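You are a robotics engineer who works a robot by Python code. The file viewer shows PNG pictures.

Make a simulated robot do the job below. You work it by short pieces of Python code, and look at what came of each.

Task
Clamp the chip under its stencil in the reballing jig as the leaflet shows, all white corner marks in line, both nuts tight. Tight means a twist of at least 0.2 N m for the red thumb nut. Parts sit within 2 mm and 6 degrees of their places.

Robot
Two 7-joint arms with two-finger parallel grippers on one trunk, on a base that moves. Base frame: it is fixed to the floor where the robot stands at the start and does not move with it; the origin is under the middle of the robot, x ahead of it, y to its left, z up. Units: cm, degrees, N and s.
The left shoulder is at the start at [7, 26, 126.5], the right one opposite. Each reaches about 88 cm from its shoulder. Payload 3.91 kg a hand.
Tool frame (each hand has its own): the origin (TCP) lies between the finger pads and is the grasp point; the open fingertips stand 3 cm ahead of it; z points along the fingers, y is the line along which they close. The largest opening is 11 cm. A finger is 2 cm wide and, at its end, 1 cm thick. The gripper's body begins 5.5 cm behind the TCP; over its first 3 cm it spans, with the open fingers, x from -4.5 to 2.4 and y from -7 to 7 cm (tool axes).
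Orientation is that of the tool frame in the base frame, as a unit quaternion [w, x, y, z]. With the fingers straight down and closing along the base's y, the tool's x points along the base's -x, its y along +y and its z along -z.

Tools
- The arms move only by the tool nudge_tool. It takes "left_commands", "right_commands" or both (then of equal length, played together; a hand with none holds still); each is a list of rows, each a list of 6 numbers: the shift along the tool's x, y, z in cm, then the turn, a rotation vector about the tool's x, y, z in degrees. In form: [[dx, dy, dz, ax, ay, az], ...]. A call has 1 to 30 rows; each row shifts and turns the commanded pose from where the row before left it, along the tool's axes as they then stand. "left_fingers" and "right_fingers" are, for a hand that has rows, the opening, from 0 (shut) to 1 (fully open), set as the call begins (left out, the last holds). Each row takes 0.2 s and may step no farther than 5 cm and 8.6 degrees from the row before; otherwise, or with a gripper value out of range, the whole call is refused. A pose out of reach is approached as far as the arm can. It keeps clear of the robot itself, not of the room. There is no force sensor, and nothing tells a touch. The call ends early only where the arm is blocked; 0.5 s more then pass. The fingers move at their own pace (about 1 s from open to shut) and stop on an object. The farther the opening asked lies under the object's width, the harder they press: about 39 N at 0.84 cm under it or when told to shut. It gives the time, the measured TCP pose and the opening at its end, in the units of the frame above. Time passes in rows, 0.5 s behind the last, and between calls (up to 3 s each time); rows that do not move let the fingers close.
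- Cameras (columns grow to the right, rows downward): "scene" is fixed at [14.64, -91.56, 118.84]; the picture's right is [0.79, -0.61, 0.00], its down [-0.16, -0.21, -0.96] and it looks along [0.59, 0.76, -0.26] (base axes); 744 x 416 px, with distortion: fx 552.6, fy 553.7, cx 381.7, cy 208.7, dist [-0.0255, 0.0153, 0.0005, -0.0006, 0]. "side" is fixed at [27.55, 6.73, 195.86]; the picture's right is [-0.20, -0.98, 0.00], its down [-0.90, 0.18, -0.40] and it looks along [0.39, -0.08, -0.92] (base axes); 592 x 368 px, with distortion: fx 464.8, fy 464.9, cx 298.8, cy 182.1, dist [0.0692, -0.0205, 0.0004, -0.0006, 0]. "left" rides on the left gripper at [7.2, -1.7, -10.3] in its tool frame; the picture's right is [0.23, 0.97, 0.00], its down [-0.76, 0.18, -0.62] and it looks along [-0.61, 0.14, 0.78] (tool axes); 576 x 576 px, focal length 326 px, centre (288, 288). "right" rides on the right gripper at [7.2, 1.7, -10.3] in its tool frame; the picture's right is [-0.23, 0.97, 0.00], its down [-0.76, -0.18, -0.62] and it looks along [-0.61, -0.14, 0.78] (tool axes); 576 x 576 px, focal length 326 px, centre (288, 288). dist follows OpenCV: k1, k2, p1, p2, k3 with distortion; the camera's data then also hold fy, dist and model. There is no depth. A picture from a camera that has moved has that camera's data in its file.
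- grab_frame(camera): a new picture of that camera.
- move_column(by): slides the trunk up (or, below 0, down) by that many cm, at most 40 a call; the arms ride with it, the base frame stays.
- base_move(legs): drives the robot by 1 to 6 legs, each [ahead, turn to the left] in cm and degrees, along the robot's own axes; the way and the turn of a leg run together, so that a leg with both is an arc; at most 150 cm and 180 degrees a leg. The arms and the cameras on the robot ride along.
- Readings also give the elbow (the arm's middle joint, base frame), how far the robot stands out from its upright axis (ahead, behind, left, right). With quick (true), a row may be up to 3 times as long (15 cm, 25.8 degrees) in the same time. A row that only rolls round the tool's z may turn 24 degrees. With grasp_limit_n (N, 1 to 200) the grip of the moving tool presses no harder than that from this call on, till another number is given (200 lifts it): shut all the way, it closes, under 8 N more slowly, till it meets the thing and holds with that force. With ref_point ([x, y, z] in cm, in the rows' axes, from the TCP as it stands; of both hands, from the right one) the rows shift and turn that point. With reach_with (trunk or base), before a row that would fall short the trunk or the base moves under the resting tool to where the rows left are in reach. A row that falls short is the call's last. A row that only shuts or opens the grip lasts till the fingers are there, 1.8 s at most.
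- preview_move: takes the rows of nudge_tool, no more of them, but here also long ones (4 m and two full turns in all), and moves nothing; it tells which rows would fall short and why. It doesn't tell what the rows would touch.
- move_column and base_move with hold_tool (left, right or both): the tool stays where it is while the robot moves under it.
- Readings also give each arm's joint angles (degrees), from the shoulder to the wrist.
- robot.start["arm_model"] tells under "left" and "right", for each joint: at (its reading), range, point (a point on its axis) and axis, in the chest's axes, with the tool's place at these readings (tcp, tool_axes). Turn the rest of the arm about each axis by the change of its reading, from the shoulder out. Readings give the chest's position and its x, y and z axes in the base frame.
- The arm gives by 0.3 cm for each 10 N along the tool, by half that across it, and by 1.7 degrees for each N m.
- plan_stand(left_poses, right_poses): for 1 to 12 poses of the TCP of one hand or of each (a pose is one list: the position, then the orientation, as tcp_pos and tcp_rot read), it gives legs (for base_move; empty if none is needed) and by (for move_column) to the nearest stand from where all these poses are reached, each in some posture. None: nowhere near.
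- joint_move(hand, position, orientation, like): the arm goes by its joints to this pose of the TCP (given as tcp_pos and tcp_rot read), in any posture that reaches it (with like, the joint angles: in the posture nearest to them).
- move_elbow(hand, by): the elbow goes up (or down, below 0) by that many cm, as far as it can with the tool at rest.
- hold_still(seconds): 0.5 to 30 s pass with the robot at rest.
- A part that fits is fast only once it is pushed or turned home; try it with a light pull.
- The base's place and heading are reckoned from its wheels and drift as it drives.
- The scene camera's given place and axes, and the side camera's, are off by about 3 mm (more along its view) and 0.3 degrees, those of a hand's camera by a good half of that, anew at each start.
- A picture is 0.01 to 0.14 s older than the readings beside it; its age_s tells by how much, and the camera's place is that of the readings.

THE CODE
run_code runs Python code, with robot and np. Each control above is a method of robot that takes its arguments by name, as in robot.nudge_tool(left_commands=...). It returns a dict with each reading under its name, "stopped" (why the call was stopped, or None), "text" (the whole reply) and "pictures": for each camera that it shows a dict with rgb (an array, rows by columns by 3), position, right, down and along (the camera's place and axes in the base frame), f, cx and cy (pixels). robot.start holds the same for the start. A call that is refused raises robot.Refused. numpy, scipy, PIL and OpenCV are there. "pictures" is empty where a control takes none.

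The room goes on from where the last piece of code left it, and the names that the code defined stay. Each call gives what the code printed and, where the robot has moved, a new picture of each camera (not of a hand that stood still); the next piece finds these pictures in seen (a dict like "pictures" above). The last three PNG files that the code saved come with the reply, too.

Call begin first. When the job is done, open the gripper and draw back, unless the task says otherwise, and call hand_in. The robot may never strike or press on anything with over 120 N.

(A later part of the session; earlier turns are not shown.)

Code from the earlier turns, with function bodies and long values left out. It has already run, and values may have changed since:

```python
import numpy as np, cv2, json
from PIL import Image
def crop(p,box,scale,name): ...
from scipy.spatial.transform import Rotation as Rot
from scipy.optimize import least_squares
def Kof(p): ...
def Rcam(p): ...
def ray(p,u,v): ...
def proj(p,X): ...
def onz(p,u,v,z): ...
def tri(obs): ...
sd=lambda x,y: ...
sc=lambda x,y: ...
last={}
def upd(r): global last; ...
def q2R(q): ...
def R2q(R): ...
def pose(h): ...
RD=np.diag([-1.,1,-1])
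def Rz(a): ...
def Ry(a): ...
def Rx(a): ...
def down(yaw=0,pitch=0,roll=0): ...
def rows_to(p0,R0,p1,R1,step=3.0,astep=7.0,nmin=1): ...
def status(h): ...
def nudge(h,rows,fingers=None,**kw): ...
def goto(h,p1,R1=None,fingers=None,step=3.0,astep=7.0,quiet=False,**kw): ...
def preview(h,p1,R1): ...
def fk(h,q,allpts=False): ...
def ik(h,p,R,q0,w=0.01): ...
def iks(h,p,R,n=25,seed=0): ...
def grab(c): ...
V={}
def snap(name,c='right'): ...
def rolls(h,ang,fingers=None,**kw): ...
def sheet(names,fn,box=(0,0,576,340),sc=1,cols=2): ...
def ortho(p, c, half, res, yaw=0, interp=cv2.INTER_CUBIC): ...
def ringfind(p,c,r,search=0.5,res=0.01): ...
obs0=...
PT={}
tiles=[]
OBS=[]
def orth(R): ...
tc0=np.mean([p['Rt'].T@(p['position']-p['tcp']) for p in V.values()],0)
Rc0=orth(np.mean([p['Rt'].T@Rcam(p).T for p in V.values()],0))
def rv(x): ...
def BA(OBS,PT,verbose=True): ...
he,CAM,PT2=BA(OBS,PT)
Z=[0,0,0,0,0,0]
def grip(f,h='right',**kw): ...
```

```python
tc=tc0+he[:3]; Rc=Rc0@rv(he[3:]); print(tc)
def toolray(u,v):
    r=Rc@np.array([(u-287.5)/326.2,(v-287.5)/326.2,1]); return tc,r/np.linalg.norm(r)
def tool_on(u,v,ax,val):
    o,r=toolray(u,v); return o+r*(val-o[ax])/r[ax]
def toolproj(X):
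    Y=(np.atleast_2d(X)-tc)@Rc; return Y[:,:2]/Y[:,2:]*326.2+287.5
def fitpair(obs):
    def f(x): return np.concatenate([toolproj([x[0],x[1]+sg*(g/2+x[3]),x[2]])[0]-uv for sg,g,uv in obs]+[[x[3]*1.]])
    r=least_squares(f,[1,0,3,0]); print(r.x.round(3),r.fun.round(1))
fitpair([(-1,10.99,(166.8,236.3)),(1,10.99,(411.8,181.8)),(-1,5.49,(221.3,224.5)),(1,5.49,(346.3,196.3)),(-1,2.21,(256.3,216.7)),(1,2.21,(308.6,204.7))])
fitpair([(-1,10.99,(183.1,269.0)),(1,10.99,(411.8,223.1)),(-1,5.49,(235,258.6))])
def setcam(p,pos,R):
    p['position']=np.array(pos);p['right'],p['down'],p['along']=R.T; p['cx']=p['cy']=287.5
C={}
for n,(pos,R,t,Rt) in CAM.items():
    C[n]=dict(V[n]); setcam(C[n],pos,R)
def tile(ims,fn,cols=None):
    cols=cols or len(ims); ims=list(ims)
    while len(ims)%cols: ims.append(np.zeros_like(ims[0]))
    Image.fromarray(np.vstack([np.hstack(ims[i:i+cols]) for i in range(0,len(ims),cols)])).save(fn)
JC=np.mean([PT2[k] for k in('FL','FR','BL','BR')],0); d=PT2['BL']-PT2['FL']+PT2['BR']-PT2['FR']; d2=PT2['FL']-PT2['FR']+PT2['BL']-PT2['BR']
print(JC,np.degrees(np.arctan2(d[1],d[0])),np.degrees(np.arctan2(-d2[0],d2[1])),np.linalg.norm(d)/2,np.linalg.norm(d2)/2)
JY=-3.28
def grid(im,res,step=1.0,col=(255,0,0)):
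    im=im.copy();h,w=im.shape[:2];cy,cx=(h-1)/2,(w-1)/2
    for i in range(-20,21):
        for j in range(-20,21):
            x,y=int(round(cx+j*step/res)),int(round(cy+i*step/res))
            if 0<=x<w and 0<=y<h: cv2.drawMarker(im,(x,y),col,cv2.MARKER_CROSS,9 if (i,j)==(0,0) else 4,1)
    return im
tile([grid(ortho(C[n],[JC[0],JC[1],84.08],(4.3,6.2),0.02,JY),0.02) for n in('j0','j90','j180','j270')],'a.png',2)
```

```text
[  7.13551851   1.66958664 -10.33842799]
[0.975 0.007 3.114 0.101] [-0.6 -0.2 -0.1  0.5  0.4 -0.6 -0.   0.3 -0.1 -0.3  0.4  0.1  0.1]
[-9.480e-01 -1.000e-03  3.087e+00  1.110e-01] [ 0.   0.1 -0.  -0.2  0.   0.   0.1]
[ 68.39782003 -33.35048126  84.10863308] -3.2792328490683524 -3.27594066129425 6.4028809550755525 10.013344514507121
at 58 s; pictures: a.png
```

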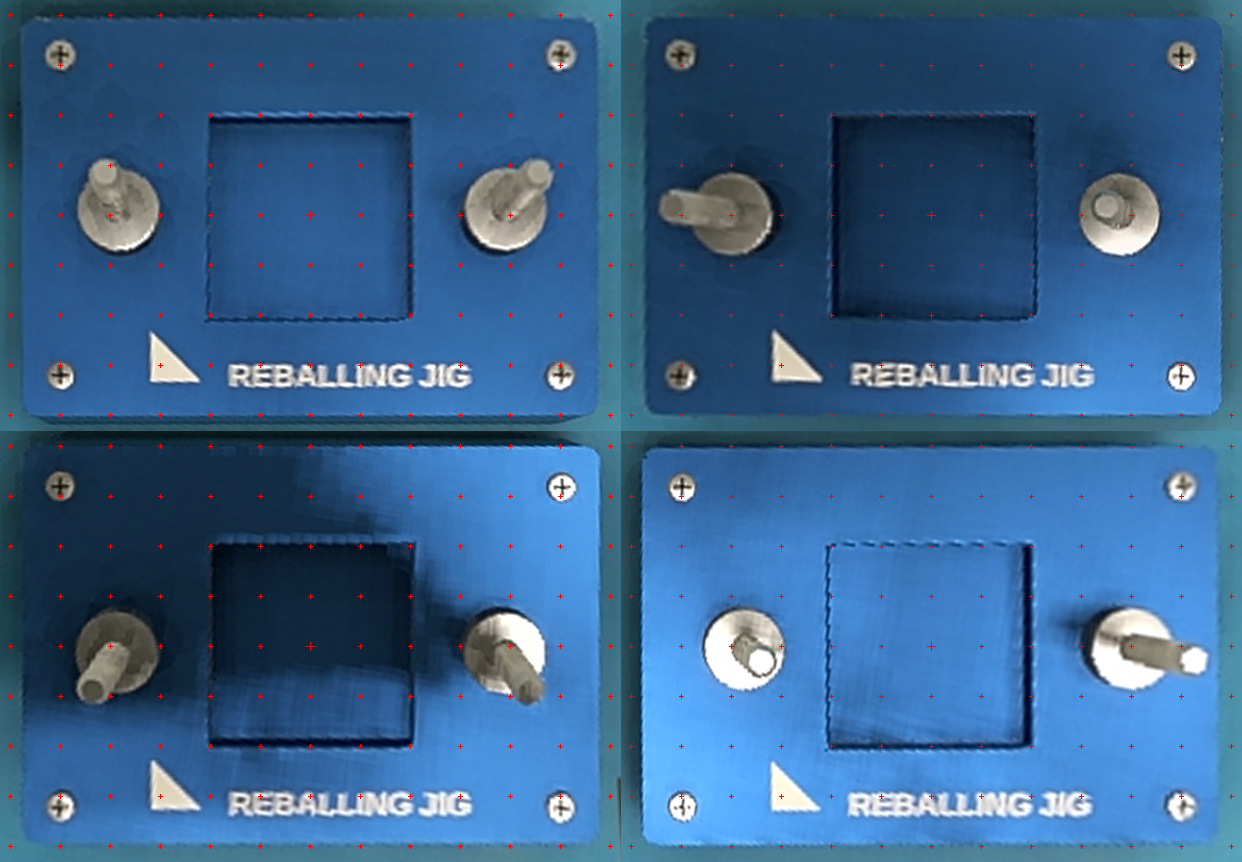

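```python
def o2w(c,half,res,yaw,x,y):
    hx,hy=(half,half) if np.isscalar(half) else half
    return np.array(c)+Rz(yaw)@np.array([(round(hx/res)-y)*res,(round(hy/res)-x)*res,0])
def otri(names,pts,c,half,res,yaw,cols):
    hx,hy=(half,half) if np.isscalar(half) else half
    W=2*round(hy/res)+1;H=2*round(hx/res)+1; ob=[]
    for x,y in pts:
        i=int(y//H)*cols+int(x//W); p=C[names[i]]
        ob.append((p,*proj(p,o2w(c,half,res,yaw,x%W,y%H))[0]))
    return tri(ob)
def toJ(X): return Rz(-JY)@(np.array(X)-[JC[0],JC[1],0])
def fromJ(x,y,z): return Rz(JY)@np.array([x,y,z],float)+[JC[0],JC[1],0]
A=(['j0','j90','j180','j270'],); B=([JC[0],JC[1],84.08],(4.3,6.2),0.02,JY,2)
for n,pts in [('studL top',[(104,173),(673,207),(91,691),(762,661)]),('studR top',[(538,173),(1106,207),(530,691),(1193,661)]),('collarL',[(118,209),(732,214),(117,651),(744,648)]),('collarR',[(505,209),(1119,214),(504,651),(1131,648)]),('tri',[(151,382),(773,381),(151,811),(772,811)])]:
    X,e=otri(*A,pts,*B); print(n,toJ(X).round(2),e)
N=['l0','l90','l180','l270']
tile([grid(ortho(C[n],[66.7,-13.7,84.4],3,0.01,JY),0.01) for n in N],'a.png',2)
tile([grid(ortho(C[n],[68.2,-20.6,82.6],(2.6,1.6),0.008,JY),0.008) for n in N+['j0','j180']],'b.png',3)
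tile([grid(ortho(C[n],[76,-17.3,83.5],(3.5,5.8),0.018,JY),0.018) for n in N],'c.png',2)
```

```text
studL top [-2.000e-02  3.790e+00  8.661e+01] [array([-0.4,  0. ]), array([-0.2,  0.3]), array([ 0.3, -0.1]), array([-0.4, -0.5])]
studR top [-2.000e-02 -3.800e+00  8.659e+01] [array([-0.1, -0.1]), array([-0.3, -0. ]), array([-0.4, -0.1]), array([-0.2,  0.2])]
collarL [ 0.    3.79 84.45] [array([-0.1, -0.1]), array([-0.1, -0. ]), array([-0.1,  0.2]), array([ 0.1, -0.1])]
collarR [ 0.   -3.8  84.45] [array([-0.1, -0.1]), array([-0.2, -0. ]), array([-0. ,  0.2]), array([ 0.1, -0.1])]
tri [-3.32  3.18 84.03] [array([-0. ,  0.2]), array([-0., -0.]), array([ 0.1, -0. ]), array([-0.2, -0.2])]
at 58 s; pictures: a.png, b.png, c.png
```

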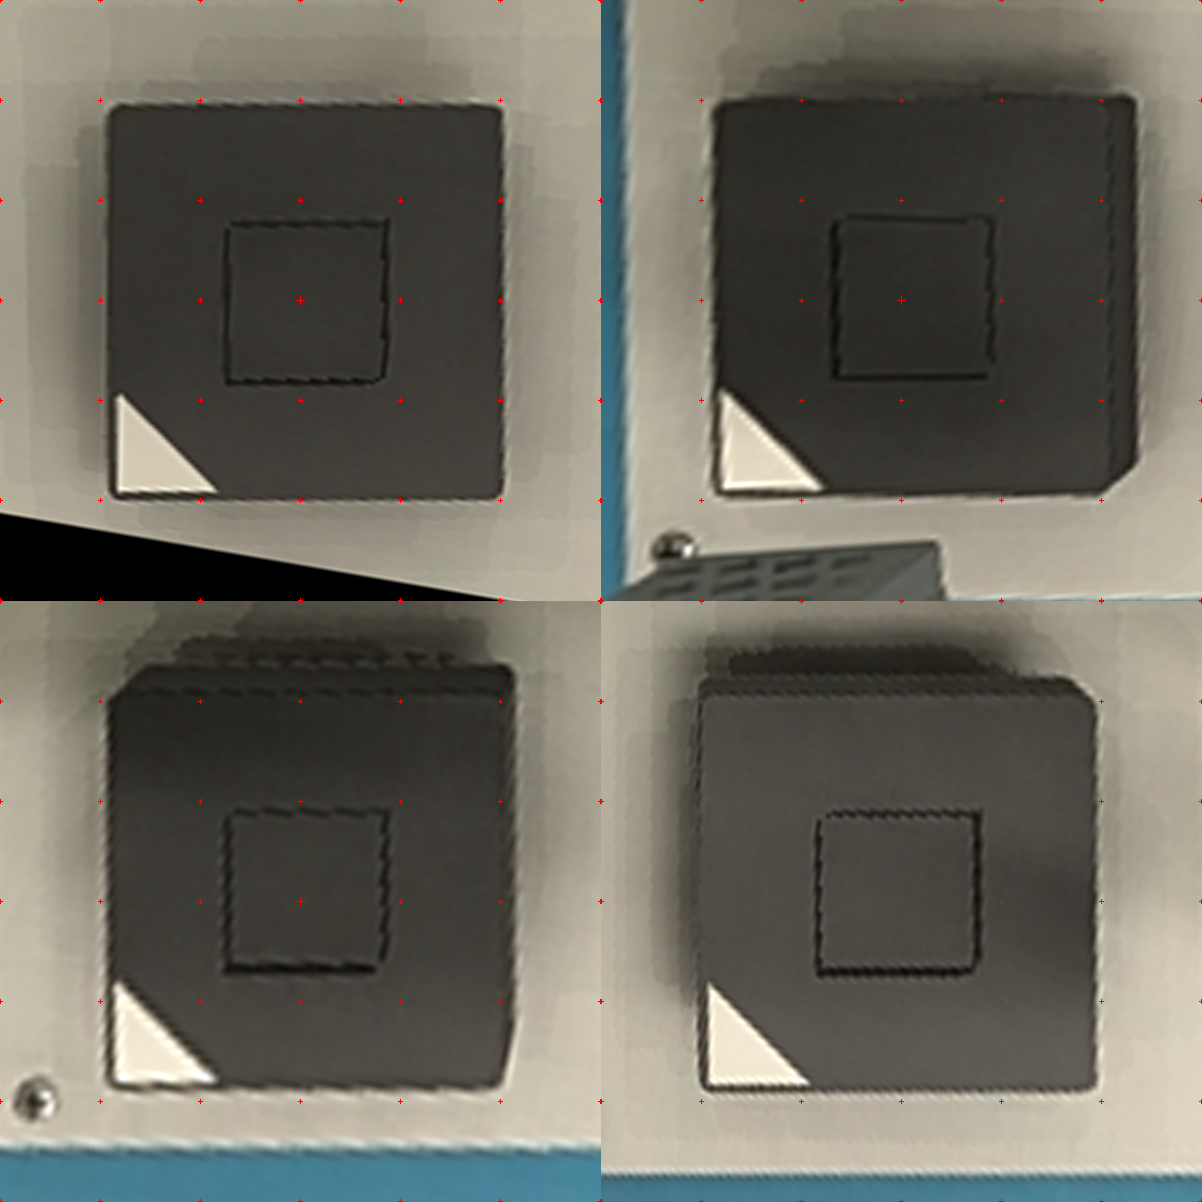

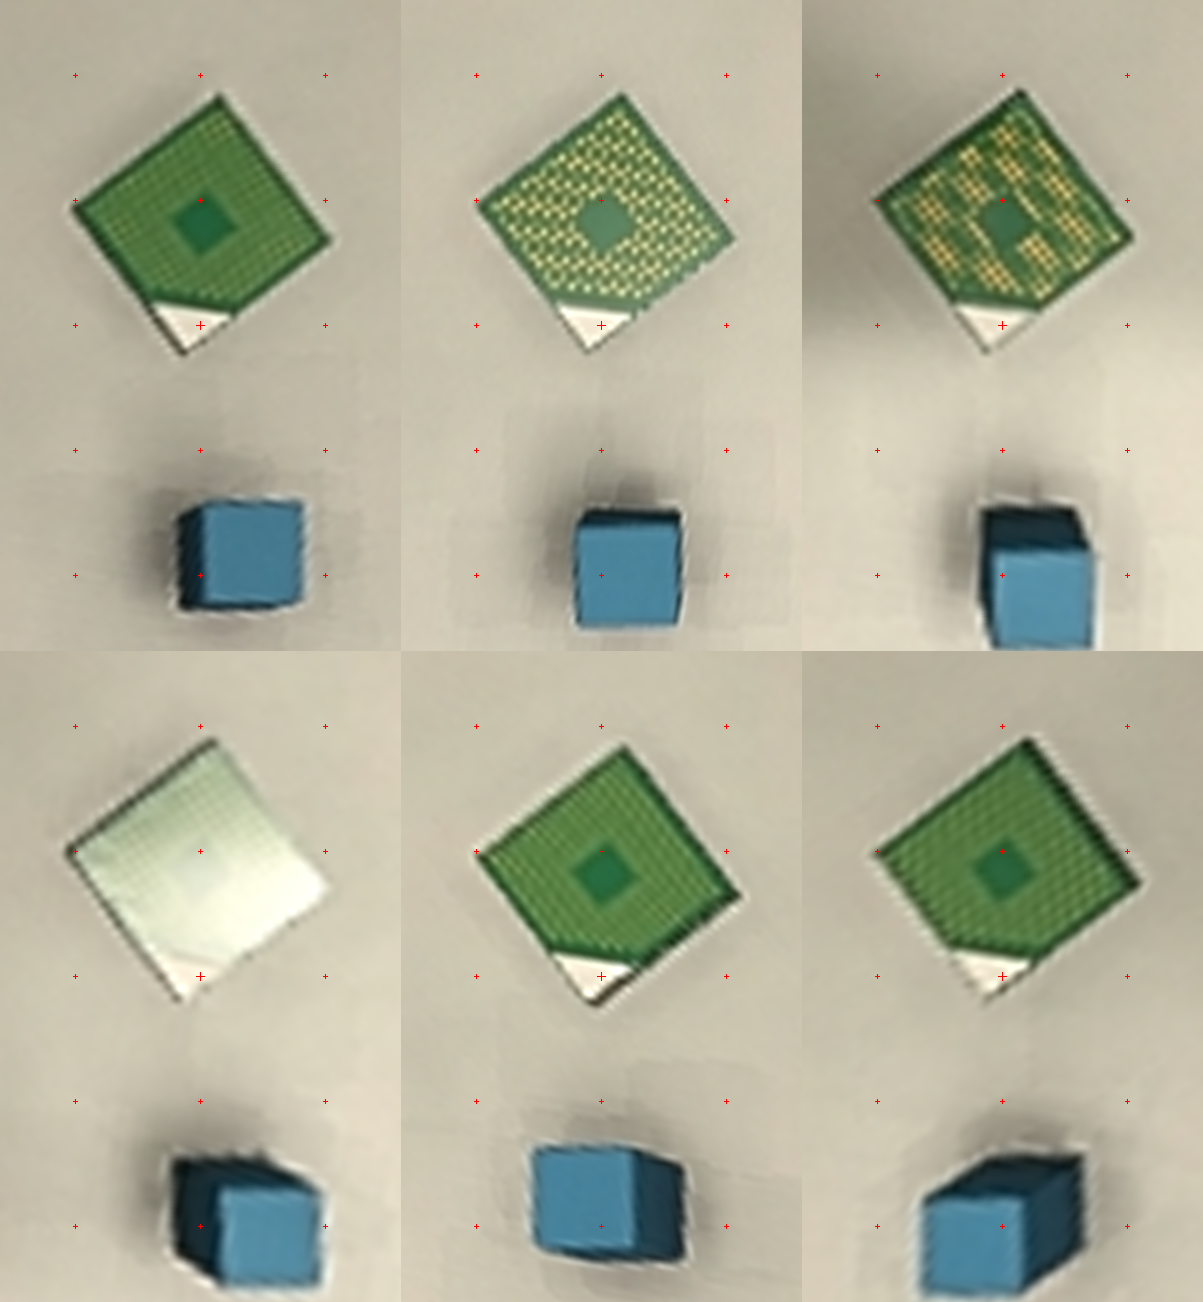

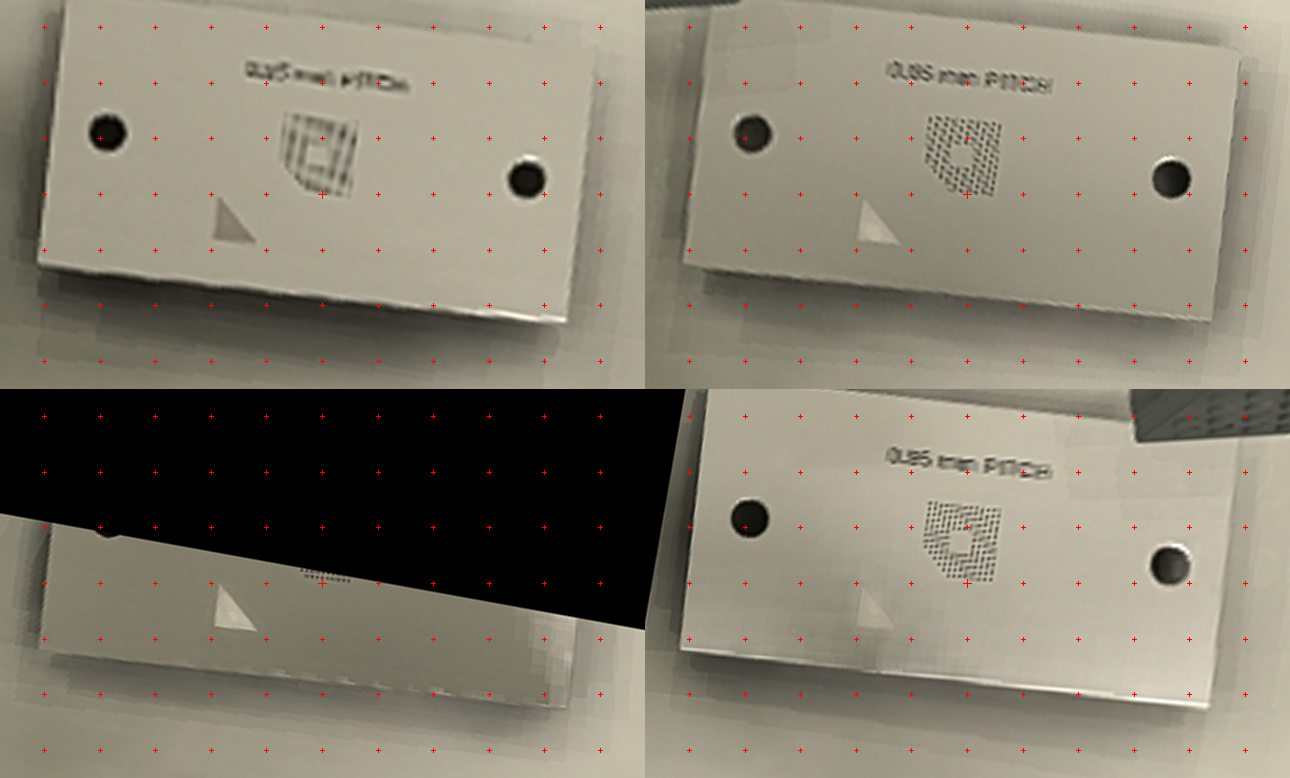

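```python
B=([66.7,-13.7,84.4],3,0.01,JY,2)
for n,pts in [('ins tri c',[(117,491),(723,488),(115,1080),(708,1083)]),('ins tri t',[(118,392),(722,388),(116,980),(709,982)]),('ins tri r',[(219,491),(826,489),(219,1082),(812,1084)]),('pocket FL',[(227,383),(834,379),(225,972),(817,975)]),('pocket BR',[(388,220),(994,216),(388,810),(980,812)])]:
    X,e=otri(N,pts,*B); print(n,X.round(2),toJ(X).round(2),e)
B=([68.2,-20.6,82.6],(2.6,1.6),0.008,JY,3); N6=N+['j0','j180']
for n,pts in [('chip c',[(203,224),(604,224),(1004,220),(605,873),(1003,870)]),('chip mark L',[(152,303),(555,305),(953,302),(552,953),(951,949)]),('post top',[(253,551),(628,575),(1043,600),(270,1237),(584,1196),(972,1246)])]:
    X,e=otri(N6,pts,*B); print(n,X.round(2),e)
B=([76,-17.3,83.5],(3.5,5.8),0.018,JY,2)
for n,pts in [('st holeL',[(107,132),(752,133),(749,518)]),('st holeR',[(526,178),(1171,178),(1170,565)]),('st tri',[(214,239),(859,241),(214,626)])]:
    X,e=otri(N,pts,*B); print(n,X.round(2),e)
NR=['r0','r90','r180','r270']
tile([grid(ortho(C[n],[75,-50,84],(3.5,5.8),0.018,JY),0.018) for n in NR],'a.png',2)
tile([grid(ortho(C[n],[65.2,-50.7,83.8],(3,5.2),0.016,JY),0.016) for n in NR],'b.png',2)
```

```text
ins tri c [ 64.89 -11.68  84.17] [-4.74 21.43 84.17] [array([ 0.8, -0.6]), array([-0.4,  0.1]), array([ 0.3, -0. ]), array([0.1, 0.4])]
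ins tri t [ 65.9  -11.75  84.18] [-3.73 21.42 84.18] [array([ 0.8, -0.2]), array([-0.4, -0.1]), array([0.3, 0. ]), array([-0.2,  0.4])]
ins tri r [ 64.83 -12.73  84.2 ] [-4.75 20.38 84.2 ] [array([ 0.4, -0.6]), array([-0.4,  0.2]), array([ 0.2, -0.1]), array([0. , 0.4])]
pocket FL [ 65.92 -12.86  84.16] [-3.65 20.32 84.16] [array([ 0.7, -0.6]), array([-0.3,  0.2]), array([ 0.3, -0.1]), array([0.2, 0.5])]
pocket BR [ 67.47 -14.59  84.19] [-2.   18.68 84.19] [array([ 0.5, -0.3]), array([-0.2,  0. ]), array([ 0.1, -0.1]), array([-0. ,  0.4])]
chip c [ 69.02 -20.67  82.58] [array([0.2, 0.2]), array([-0.3,  0.2]), array([0. , 0.2]), array([ 0.1, -0.1]), array([0.4, 0.2])]
chip mark L [ 68.41 -20.22  82.6 ] [array([0.1, 0.1]), array([-0.4,  0.6]), array([0.1, 0. ]), array([-0.,  0.]), array([0.5, 0.4])]
post top [ 66.32 -20.72  83.32] [array([0.2, 0.2]), array([-0. ,  0.7]), array([-0.1, -0.1]), array([0. , 0.3]), array([-0.,  0.]), array([0.4, 0.2])]
st holeL [ 77.39 -13.47  83.41] [array([ 0.3, -0.1]), array([-0.5, -0. ]), array([-0.6,  0.4])]
st holeR [ 76.11 -20.99  83.45] [array([ 0.1, -0. ]), array([-0.3, -0.1]), array([-0.3,  0. ])]
st tri [ 75.32 -15.3   83.45] [array([ 0.1, -0.2]), array([-0.6, -0. ]), array([0.1, 0.6])]
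at 58 s; pictures: a.png, b.png
```

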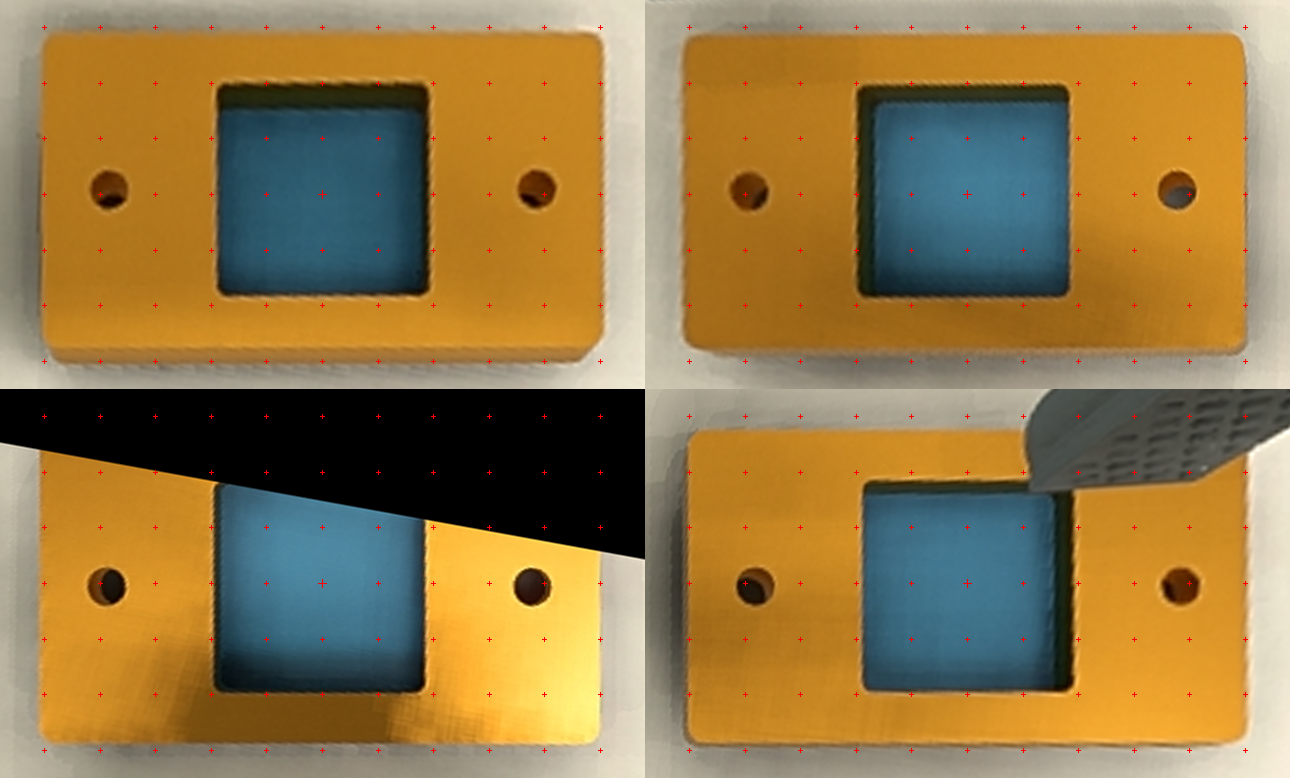

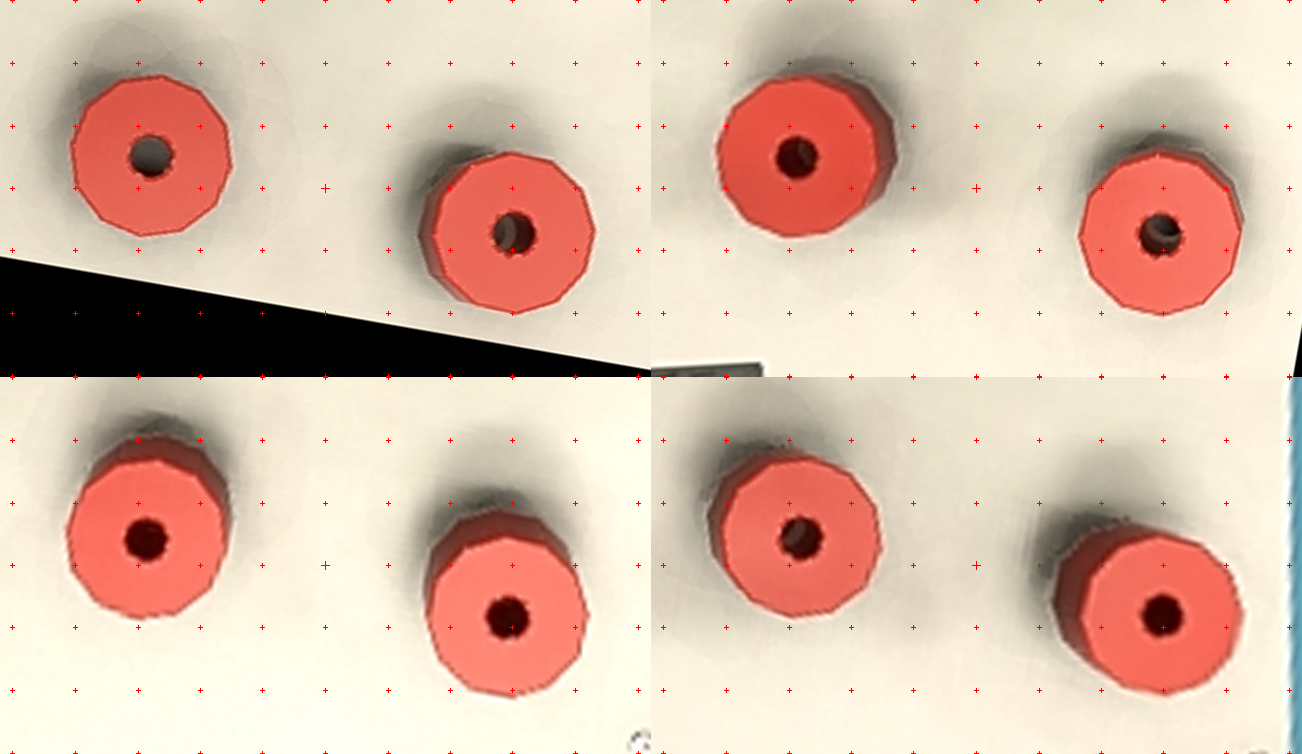

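```python
B=([75,-50,84],(3.5,5.8),0.018,JY,2)
for n,pts in [('fr holeL',[(109,190),(749,191),(107,586),(755,586)]),('fr holeR',[(537,189),(1177,190),(532,586),(1181,586)])]:
    X,e=otri(NR,pts,*B); print(n,X.round(2),e)
B=([65.2,-50.7,83.8],(3,5.2),0.016,JY,2)
for n,pts in [('nut1',[(151,156),(797,157),(146,539),(801,537)]),('nut2',[(514,233),(1161,235),(507,617),(1162,615)])]:
    X,e=otri(NR,pts,*B); print(n,X.round(2),e)
TIP=3.1
FEAT={k:(v,0.29 if k[0]!='T' else 0.23) for k,v in PT2.items()}
FEAT['TL4']=(PT2['TL3']+PT2['TL2']-PT2['TL1'],0.23)
FEAT['CL']=(fromJ(0,3.8,84.45),0.8); FEAT['CR']=(fromJ(0,-3.8,84.45),0.8)
def prior(p):
    # average of the TCP reading and of the camera's own reading
    Rt2=Rcam(p).T@Rc0.T; t2=p['position']-Rt2@tc0
    Rt=orth((Rt2+p['Rt'])/2); return (t2+p['tcp'])/2,Rt
def mk(p,t,Rt):
    q=dict(p); setcam(q,t+Rt@tc,Rt@Rc); q['t']=t; q['R']=Rt; return q
def ypr(R):
    e=Rot.from_matrix(R@RD.T).as_euler('ZYX',degrees=True); return np.array([e[0],-e[1],e[2]])
def fingermask(gap):
    m=np.zeros((576,576),np.uint8)
    for sg in(-1,1):
        pts=[[x,sg*(gap/2+y),z] for x in(-1.1,1.1) for y,z in((0,3.15),(1.1,3.15),(1.7,1),(0,-6),(2.2,-6))]
        cv2.fillConvexPoly(m,cv2.convexHull(toolproj(np.array(pts)).round().astype(np.int32)),1)
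    cv2.fillPoly(m,[np.array([[0,360],[545,280],[576,280],[576,576],[0,576]],np.int32)],1)
    return m
def locate(name,use=None,verbose=True,search=0.3):
    p=V[name]; t0,R0=prior(p); q=mk(p,t0,R0); m=fingermask(p['gap'])
    for it in range(2):
        ob=[]
        for k,(X,r) in FEAT.items():
            if use is not None and k not in use: continue
            if (X-q['position'])@q['along']<3: continue
            uv=proj(q,X+np.array([[0,0,0],[r,0,0],[-r,0,0],[0,r,0],[0,-r,0]])*1.1)
            if uv.min()<2 or uv.max()>573 or m[uv[:,1].astype(int),uv[:,0].astype(int)].any(): continue
            if np.linalg.norm(X-q['position'])>26: continue
            c,mx=ringfind(q,X,r,search if it==0 else 0.08); ob.append((k,X,proj(q,c)[0]))
        def f(x):
            qq=mk(p,t0+x[:3],rv(x[3:])@R0)
            return np.concatenate([((proj(qq,X)[0]-uv)/(0.35 if k[0]!='T' else 0.7)) for k,X,uv in ob]+[x[:3]/0.07,x[3:]/0.12])
        r=least_squares(f,np.zeros(6),loss='soft_l1',f_scale=2); q=mk(p,t0+r.x[:3],rv(r.x[3:])@R0)
    C[name]=q; tip=q['t']+q['R']@[0,0,TIP]; q['tip']=tip
    if verbose: print(name,'tip',tip.round(3),'J',toJ(tip).round(3),'ypr',ypr(q['R']).round(2),'corr',r.x.round(2),{k:np.round(r.fun[2*i:2*i+2],1).tolist() for i,(k,_,_) in enumerate(ob)})
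    return q
def look(name,use=None,**kw):
    snap(name); return locate(name,use,**kw)
INS=np.array([66.695,-13.725,84.18])
goto('right',[66.7,-13.7,91],down(90+JY),fingers=0.5)
goto('right',INS+[0,0,TIP+0.8],down(90+JY))
q=look('i1')
tile([grid(ortho(q,INS,4,0.01,JY),0.01)],'a.png')
```

```text
fr holeL [ 75.17 -46.18  84.18] [array([ 0.1, -0.3]), array([ 0.6, -0.1]), array([-0.2, -0.1]), array([1. , 0.3])]
fr holeR [ 74.74 -53.77  84.19] [array([ 0.3, -0.4]), array([1. , 0.3]), array([ 0.5, -0.4]), array([0.9, 0.4])]
nut1 [ 65.86 -47.91  83.94] [array([ 0.6, -0.4]), array([0.3, 0.1]), array([ 0.3, -0.2]), array([0.4, 0.3])]
nut2 [ 64.29 -53.59  83.92] [array([ 0.6, -0.9]), array([0.4, 0.7]), array([ 0.6, -0.4]), array([0.4, 0.4])]
right t 61.3 pos [ 68.81 -16.52  91.67] yaw,pitch,roll [-9.29  0.25 -0.21] gap 5.51 J [104.5, 7.2, -147.0, 100.1, -34.0, 5.8, -172.4] stopped None
right t 61.7 pos [ 68.84 -16.28  91.68] yaw,pitch,roll [-9.4   0.25 -0.21] gap 5.51 J [104.5, 7.1, -146.9, 100.2, -34.1, 5.7, -172.2] stopped None
i1 tip [ 68.9   -16.353  88.605] J [-0.471 16.999 88.605] ypr [-9.34  0.27 -0.25] corr [-0.01 -0.05  0.02 -0.03  0.02  0.03] {'BL': [-0.3, -0.2], 'FL': [-0.4, 0.8], 'TL1': [0.4, 0.2], 'TL3': [-0.0, -0.3], 'CL': [0.3, -0.5]}
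at 62 s; pictures: scene, right, side, a.png
```

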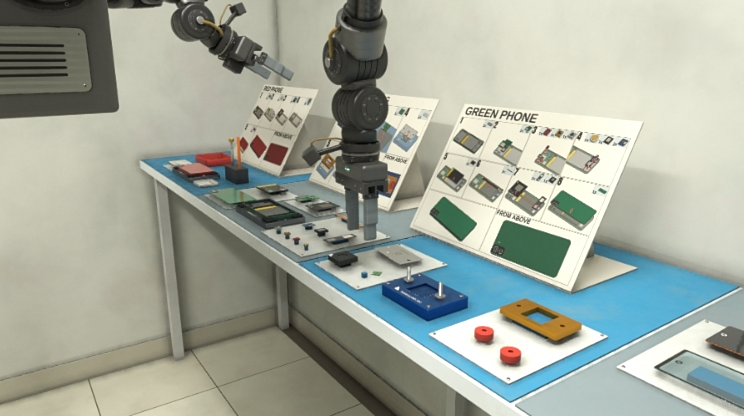

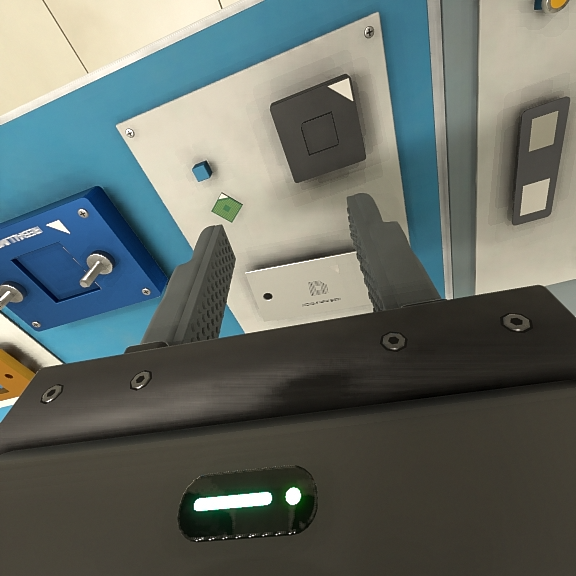

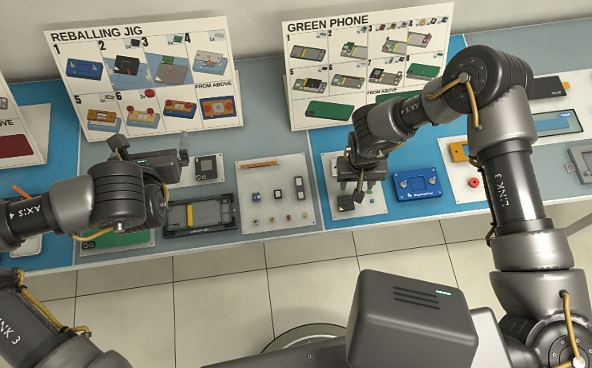

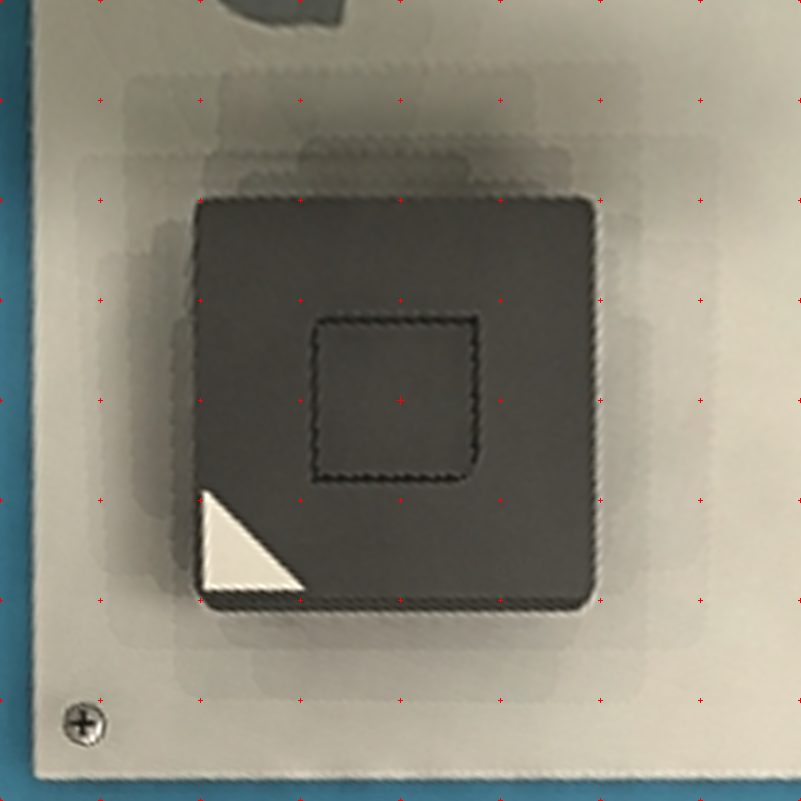

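```python
def setyaw(yaw,h='right',fingers=None):
    p,R=pose(h); y=ypr(R)[0]; j=last[h+'_joint angles'][6]
    d=(yaw-y+180)%360-180
    d=min([d,d-360,d+360],key=lambda a:abs(j-a))
    if abs(d)>1: rolls(h,d,fingers)
def gdown(p,yaw,fingers=None,**kw):
    y=ypr(pose('right')[1])[0]
    if abs((yaw-y+180)%360-180)>25: setyaw(yaw)
    r=goto('right',p,down(yaw),fingers,**kw)
    e=np.linalg.norm(pose('right')[0]-np.array(p))
    if e>0.8: print(r['text']); raise RuntimeError('short by %.2f'%e)
gdown([66.7,-13.7,91],90+JY)
gdown(INS+[0,0,TIP+0.8],90+JY)
q=look('i1')
tile([grid(ortho(q,INS,4,0.01,JY),0.01)],'a.png')
```

```text
right t 65.8 pos [ 66.63 -13.76  91.1 ] yaw,pitch,roll [87.08 -0.24 -0.09] gap 5.51 J [85.1, 17.9, -109.8, 98.6, -69.8, -7.9, 83.1] stopped None
right t 66.7 pos [ 66.67 -13.8   87.93] yaw,pitch,roll [86.44  0.09 -0.24] gap 5.51 J [81.7, 17.5, -110.8, 95.3, -67.3, -10.2, 80.6] stopped None
i1 tip [ 66.744 -13.651  84.896] J [-2.778 19.572 84.896] ypr [86.55  0.12 -0.22] corr [-0.06  0.1  -0.01  0.02  0.02  0.08] {'TL4': [0.7, 0.4]}
at 67 s; pictures: scene, right, side, a.png
```

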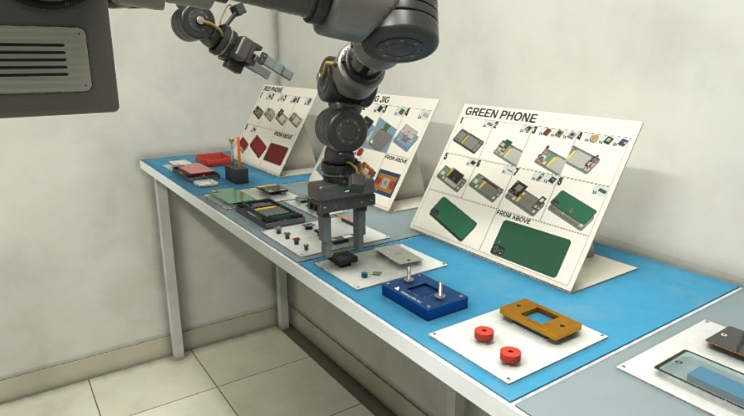

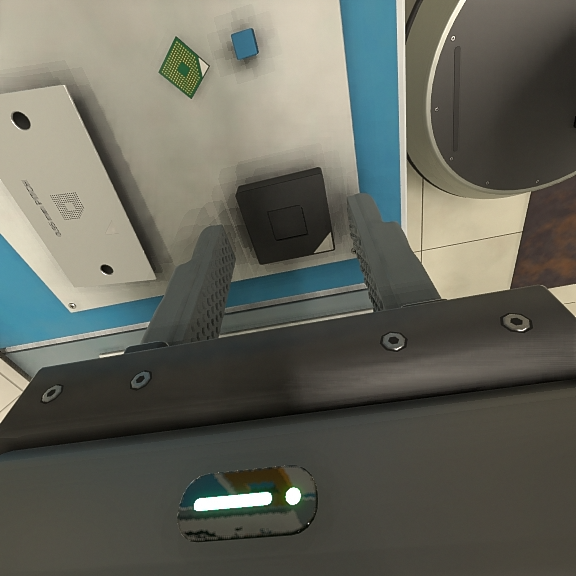

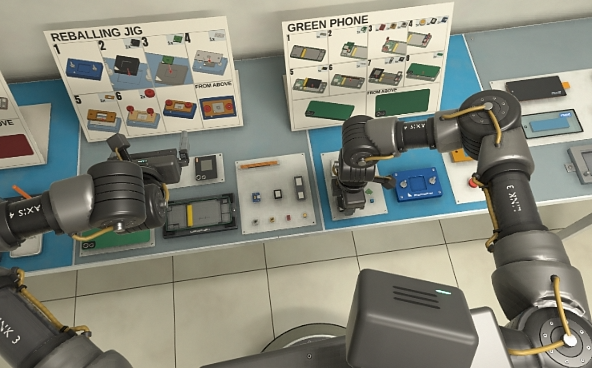

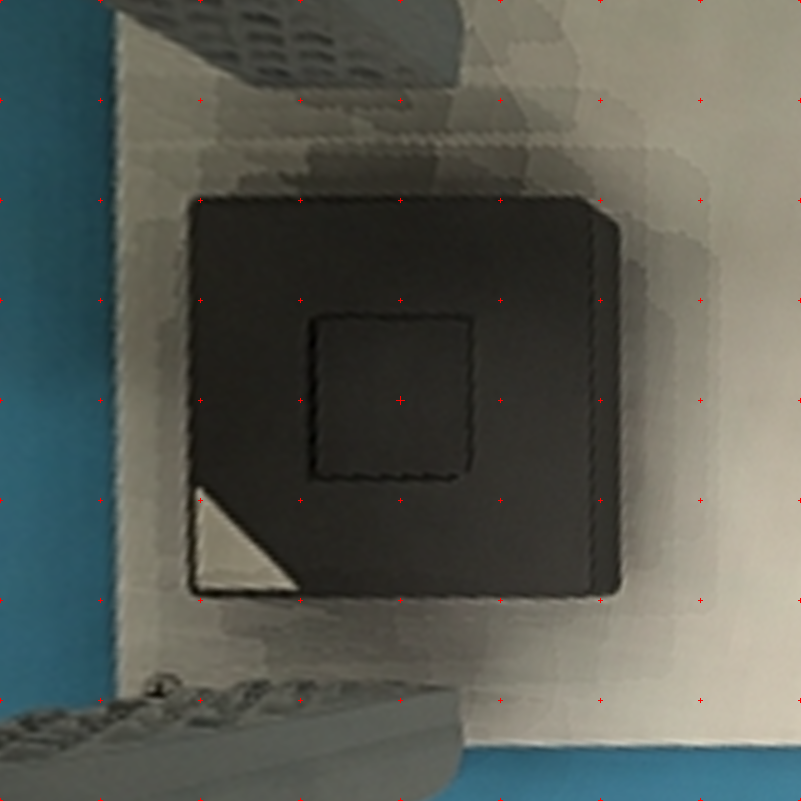

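```python
FEAT['SL']=(np.array([77.39,-13.47,83.44]),0.34); FEAT['SR']=(np.array([76.11,-20.99,83.44]),0.34); del FEAT['TL4']
FEAT['post']=None; del FEAT['post']
q=locate('i1')
def rel(d,dyaw=0,n=None,fingers=None,dp=0,dr=0,R=None,**kw):
    R0=down(ypr(pose('right')[1])[0]) if R is None else R
    d=np.array(d,float); n=n or max(1,int(np.ceil(np.linalg.norm(d)/1.0)))
    R1=Rz(dyaw)@Ry(-dp)@Rx(dr)@R0
    return nudge('right',rows_to(np.zeros(3),R0,d,R1,99,7,n),fingers,**kw)
def servo(q,tip,yaw=None,level=True,**kw):
    # move so that the fingertip middle comes to 'tip'; q = located picture
    R0=q['R']; R1=R0 if yaw is None else down(yaw)
    t1=np.array(tip)-R1@[0,0,TIP]; d=t1-q['t']
    n=kw.pop('n',None) or max(1,int(np.ceil(np.linalg.norm(d)/1.0)))
    return nudge('right',rows_to(q['t'],R0,t1,R1,99,7,n),**kw)
servo(q,[66.70,-13.68,84.4],90+JY); q=look('i2')
servo(q,[66.70,-13.68,83.87],90+JY); q=look('i3')
tile([grid(ortho(C[n],INS,3.5,0.012,JY),0.012) for n in('i2','i3')],'a.png')
```

```text
i1 tip [ 66.748 -13.701  84.905] J [-2.771 19.523 84.905] ypr [86.51  0.1  -0.23] corr [-0.05  0.05 -0.    0.01  0.01  0.04] {'SL': [0.3, 0.2], 'SR': [-0.1, -0.1]}
i2 tip [ 66.726 -13.549  84.42 ] J [-2.802 19.673 84.42 ] ypr [86.94 -0.1   0.4 ] corr [-0.09  0.   -0.08  0.    0.05  0.  ] {'SL': [0.3, -0.2]}
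i3 tip [ 66.561 -13.809  83.894] J [-2.952 19.404 83.894] ypr [86.55  0.16 -0.28] corr [-0.09  0.05 -0.05  0.01  0.04  0.03] {'SL': [0.3, -0.1]}
at 68 s; pictures: scene, right, side, a.png
```

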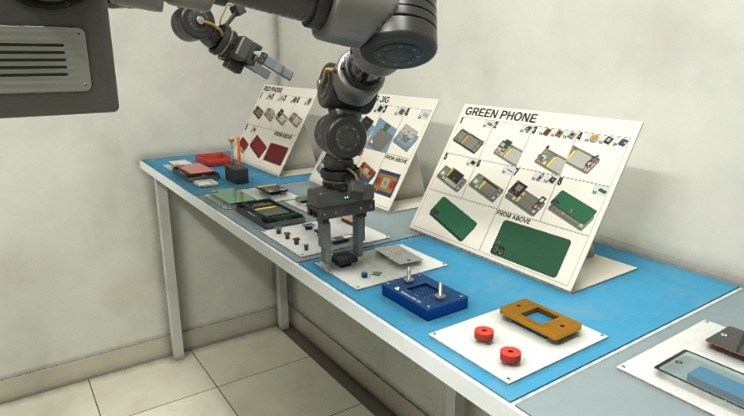

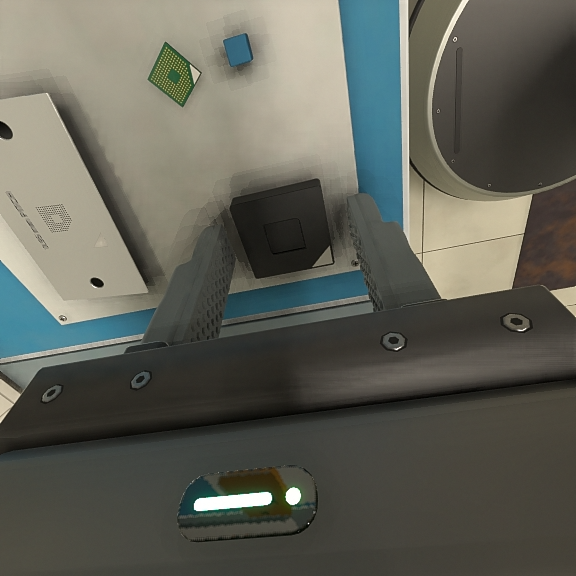

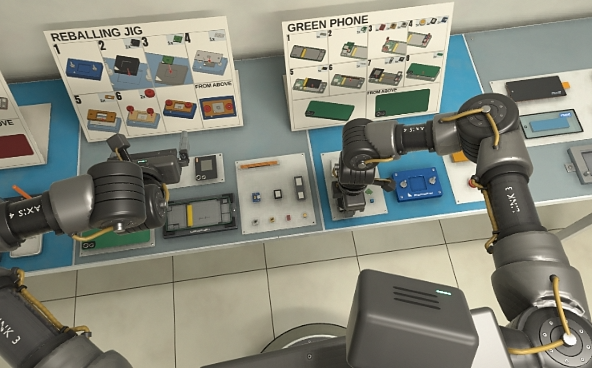

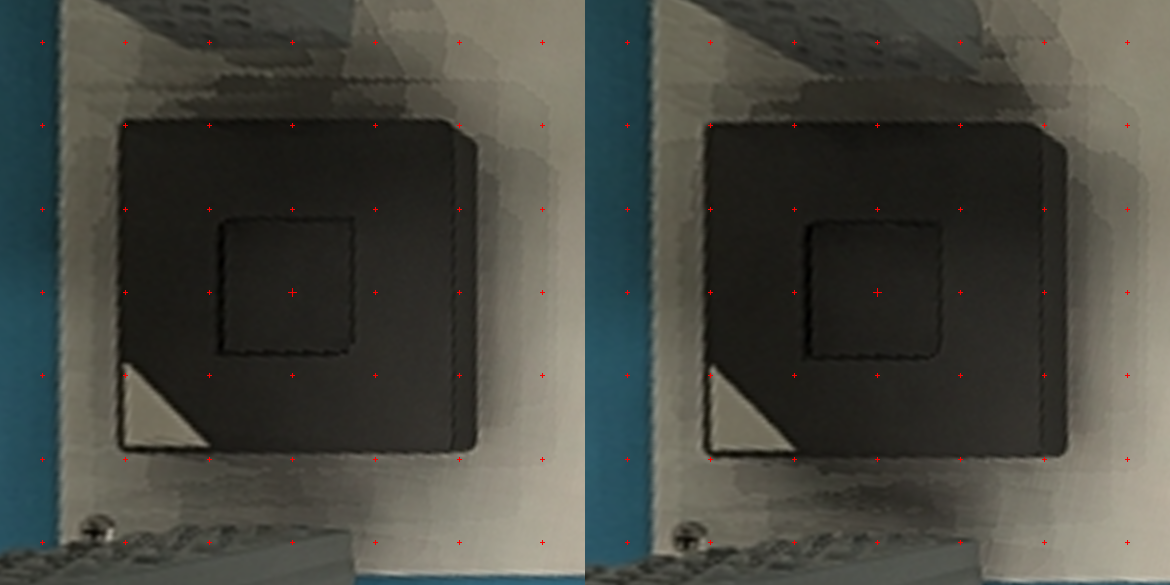

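```python
rel([0,0,5]); gdown(fromJ(0,1.5,91),90+JY)
def test(steps,**kw):
    q0=look('t',verbose=False)
    for d in steps:
        d=list(d)+[0]*(6-len(d))
        rel(d[:3],dyaw=d[3],dp=d[4],dr=d[5],**kw); q=look('t',verbose=False)
        print(d,'got',(q['tip']-q0['tip']).round(3),'rot',Rot.from_matrix(q['R']@q0['R'].T).as_rotvec(degrees=True).round(2),'read',(q['tcp']-q0['tcp']).round(2),'dJ',np.round(np.array(q['J'])-q0['J'],1)); q0=q
test([(0,0,0),(0,0,0),(0.1,0,0),(0.1,0,0),(-0.1,0,0),(-0.1,0,0),(0,0.1,0),(0,0.1,0),(0,-0.1,0),(0,-0.1,0),(0,0,-0.1),(0,0,-0.1),(0,0,-0.3),(0,0,0.1),(0,0,0.1),(0,0,0),(0,0,0)])
```

```text
right t 71.3 pos [ 68.45 -31.84  90.85] yaw,pitch,roll [86.92  0.16  0.17] gap 5.51 J [87.2, 40.7, -114.4, 97.9, -64.3, -5.4, 59.4] stopped None
[0, 0, 0, 0, 0, 0] got [-0.001  0.078  0.008] rot [ 0.02 -0.02  0.05] read [-0.03 -0.03  0.  ] dJ [0.  0.  0.  0.  0.  0.  0.1]
[0, 0, 0, 0, 0, 0] got [ 0.009  0.016 -0.001] rot [-0.05  0.01 -0.05] read [0.02 0.07 0.01] dJ [ 0.  -0.1  0.   0.   0.   0.   0. ]
[0.1, 0, 0, 0, 0, 0] got [ 0.076 -0.045 -0.008] rot [-0.    0.02 -0.01] read [ 0.02 -0.1   0.02] dJ [ 0.   0.   0.  -0.3  0.   0.1 -0.2]
[0.1, 0, 0, 0, 0, 0] got [ 0.172  0.046 -0.005] rot [-0.01 -0.02  0.04] read [0.2  0.09 0.1 ] dJ [ 0.  -0.2  0.1 -0.4  0.   0.2 -0.2]
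[-0.1, 0, 0, 0, 0, 0] got [-0.025  0.024  0.03 ] rot [-0.01 -0.03 -0.03] read [-0.08 -0.02  0.15] dJ [ 0.   0.   0.   0.3 -0.1 -0.1  0.3]
[-0.1, 0, 0, 0, 0, 0] got [-0.085 -0.014  0.016] rot [ 0.04 -0.03 -0.02] read [-0.1   0.01 -0.16] dJ [ 0.   0.2  0.   0.3  0.  -0.2  0.1]
[0, 0.1, 0, 0, 0, 0] got [-0.046  0.154 -0.09 ] rot [-0.02  0.02  0.09] read [-0.11  0.07 -0.04] dJ [-0.1 -0.2  0.1 -0.1  0.   0.   0. ]
[0, 0.1, 0, 0, 0, 0] got [ 0.011 -0.005  0.017] rot [-0.03  0.03 -0.02] read [0.12 0.15 0.02] dJ [-0.1 -0.1  0.   0.   0.  -0.1  0.2]
[0, -0.1, 0, 0, 0, 0] got [-0.013  0.064 -0.046] rot [ 0.04 -0.06 -0.12] read [-0.08 -0.05 -0.14] dJ [ 0.   0.1  0.   0.1  0.   0.  -0.1]
[0, -0.1, 0, 0, 0, 0] got [-0.026 -0.121  0.057] rot [-0.04  0.04  0.05] read [ 0.08 -0.02  0.09] dJ [ 0.1  0.2  0.  -0.1  0.   0.1 -0.2]
[0, 0, -0.1, 0, 0, 0] got [ 0.046 -0.088 -0.027] rot [ 0.04 -0.01  0.06] read [ 0.   -0.09 -0.07] dJ [-0.1  0.   0.  -0.1  0.1  0.  -0.1]
[0, 0, -0.1, 0, 0, 0] got [-0.054  0.051 -0.157] rot [0.   0.02 0.  ] read [-0.1  -0.03 -0.07] dJ [-0.1 -0.1  0.  -0.1  0.  -0.1  0. ]
[0, 0, -0.3, 0, 0, 0] got [ 0.057 -0.023 -0.264] rot [0.03 0.04 0.01] read [ 0.09  0.03 -0.3 ] dJ [-0.4 -0.1  0.  -0.4  0.3 -0.1 -0.3]
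[0, 0, 0.1, 0, 0, 0] got [0.01  0.001 0.027] rot [ 0.01 -0.04 -0.04] read [-0.05 -0.08  0.02] dJ [ 0.1  0.   0.   0.  -0.1  0.   0.1]
[0, 0, 0.1, 0, 0, 0] got [-0.04   0.068  0.132] rot [-0.08  0.02 -0.05] read [-0.04  0.15  0.17] dJ [ 0.1  0.   0.1  0.3 -0.1  0.   0.2]
[0, 0, 0, 0, 0, 0] got [ 0.039 -0.034  0.02 ] rot [0.   0.01 0.01] read [ 0.03 -0.03  0.01] dJ [ 0.   0.   0.  -0.1  0.   0.  -0.1]
[0, 0, 0, 0, 0, 0] got [-0.005 -0.002  0.004] rot [-0. -0. -0.] read [-0.01  0.    0.  ] dJ [0. 0. 0. 0. 0. 0. 0.]
at 79 s; pictures: scene, right, side
```

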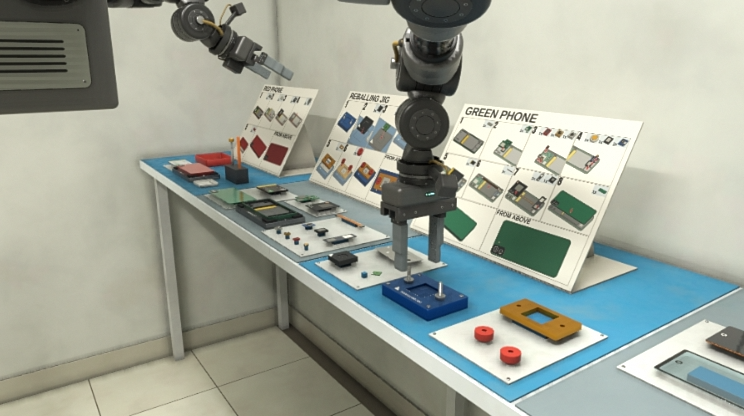

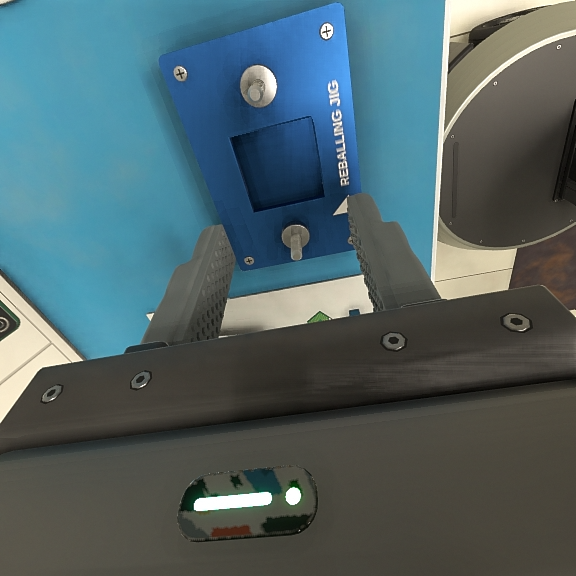

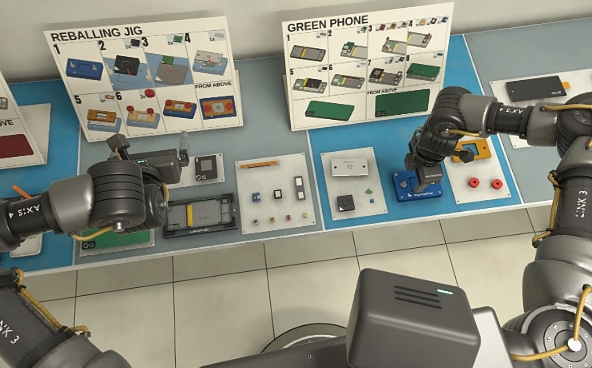

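```python
def rest(s=0.6): upd(robot.hold_still(seconds=s))
q0=look('t',verbose=False); cum=np.zeros(3)
for d in [(0.1,0,0),(0,0.1,0),(-0.1,0,0),(0,-0.1,0),(0,0,-0.1),(0,0,0.1),(0.03,0,0),(0.03,0,0),(0,0.03,0),(0,0.03,0)]:
    rel(d); cum+=d; out=[]
    for i in range(3):
        q=look('t',verbose=False); out.append((q['tip']-q0['tip']-cum).round(3))
        if i<2: rest(0.7)
    print(d,*out,last['chest position'],last['robot x, y, heading'])
```

```text
(0.1, 0, 0) [-0.029 -0.057 -0.016] [-0.006 -0.066 -0.043] [-0.004 -0.069 -0.035] [18.3, 0.0, 130.68] [18.38, 0.2, -0.1]
(0, 0.1, 0) [-0.034 -0.077 -0.038] [-0.003 -0.017 -0.042] [-0.001 -0.02  -0.04 ] [18.3, 0.0, 130.68] [18.38, 0.2, -0.1]
(-0.1, 0, 0) [ 0.018 -0.03   0.007] [-0.026 -0.047  0.066] [-0.024 -0.036  0.054] [18.3, 0.0, 130.68] [18.38, 0.2, -0.1]
(0, -0.1, 0) [-0.063 -0.035  0.024] [-0.026 -0.042  0.005] [-0.025 -0.036  0.003] [18.3, 0.0, 130.68] [18.38, 0.2, -0.1]
(0, 0, -0.1) [-0.01  -0.031  0.026] [-0.004 -0.034 -0.029] [-0.005 -0.034 -0.026] [18.3, 0.0, 130.68] [18.38, 0.2, -0.1]
(0, 0, 0.1) [-0.044 -0.096 -0.05 ] [-0.054 -0.119 -0.023] [-0.05  -0.115 -0.037] [18.3, 0.0, 130.68] [18.38, 0.2, -0.1]
(0.03, 0, 0) [-0.08  -0.116 -0.037] [-0.078 -0.119 -0.037] [-0.079 -0.119 -0.037] [18.3, 0.0, 130.68] [18.38, 0.2, -0.1]
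(0.03, 0, 0) [-0.062 -0.084 -0.046] [-0.03  -0.024 -0.04 ] [-0.035 -0.035 -0.035] [18.3, 0.0, 130.68] [18.38, 0.2, -0.1]
(0, 0.03, 0) [-0.031 -0.065 -0.035] [-0.032 -0.064 -0.032] [-0.032 -0.064 -0.037] [18.3, 0.0, 130.68] [18.38, 0.2, -0.1]
(0, 0.03, 0) [-0.032 -0.094 -0.033] [-0.033 -0.091 -0.04 ] [-0.033 -0.094 -0.031] [18.3, 0.0, 130.68] [18.38, 0.2, -0.1]
at 98 s; pictures: scene, side
```

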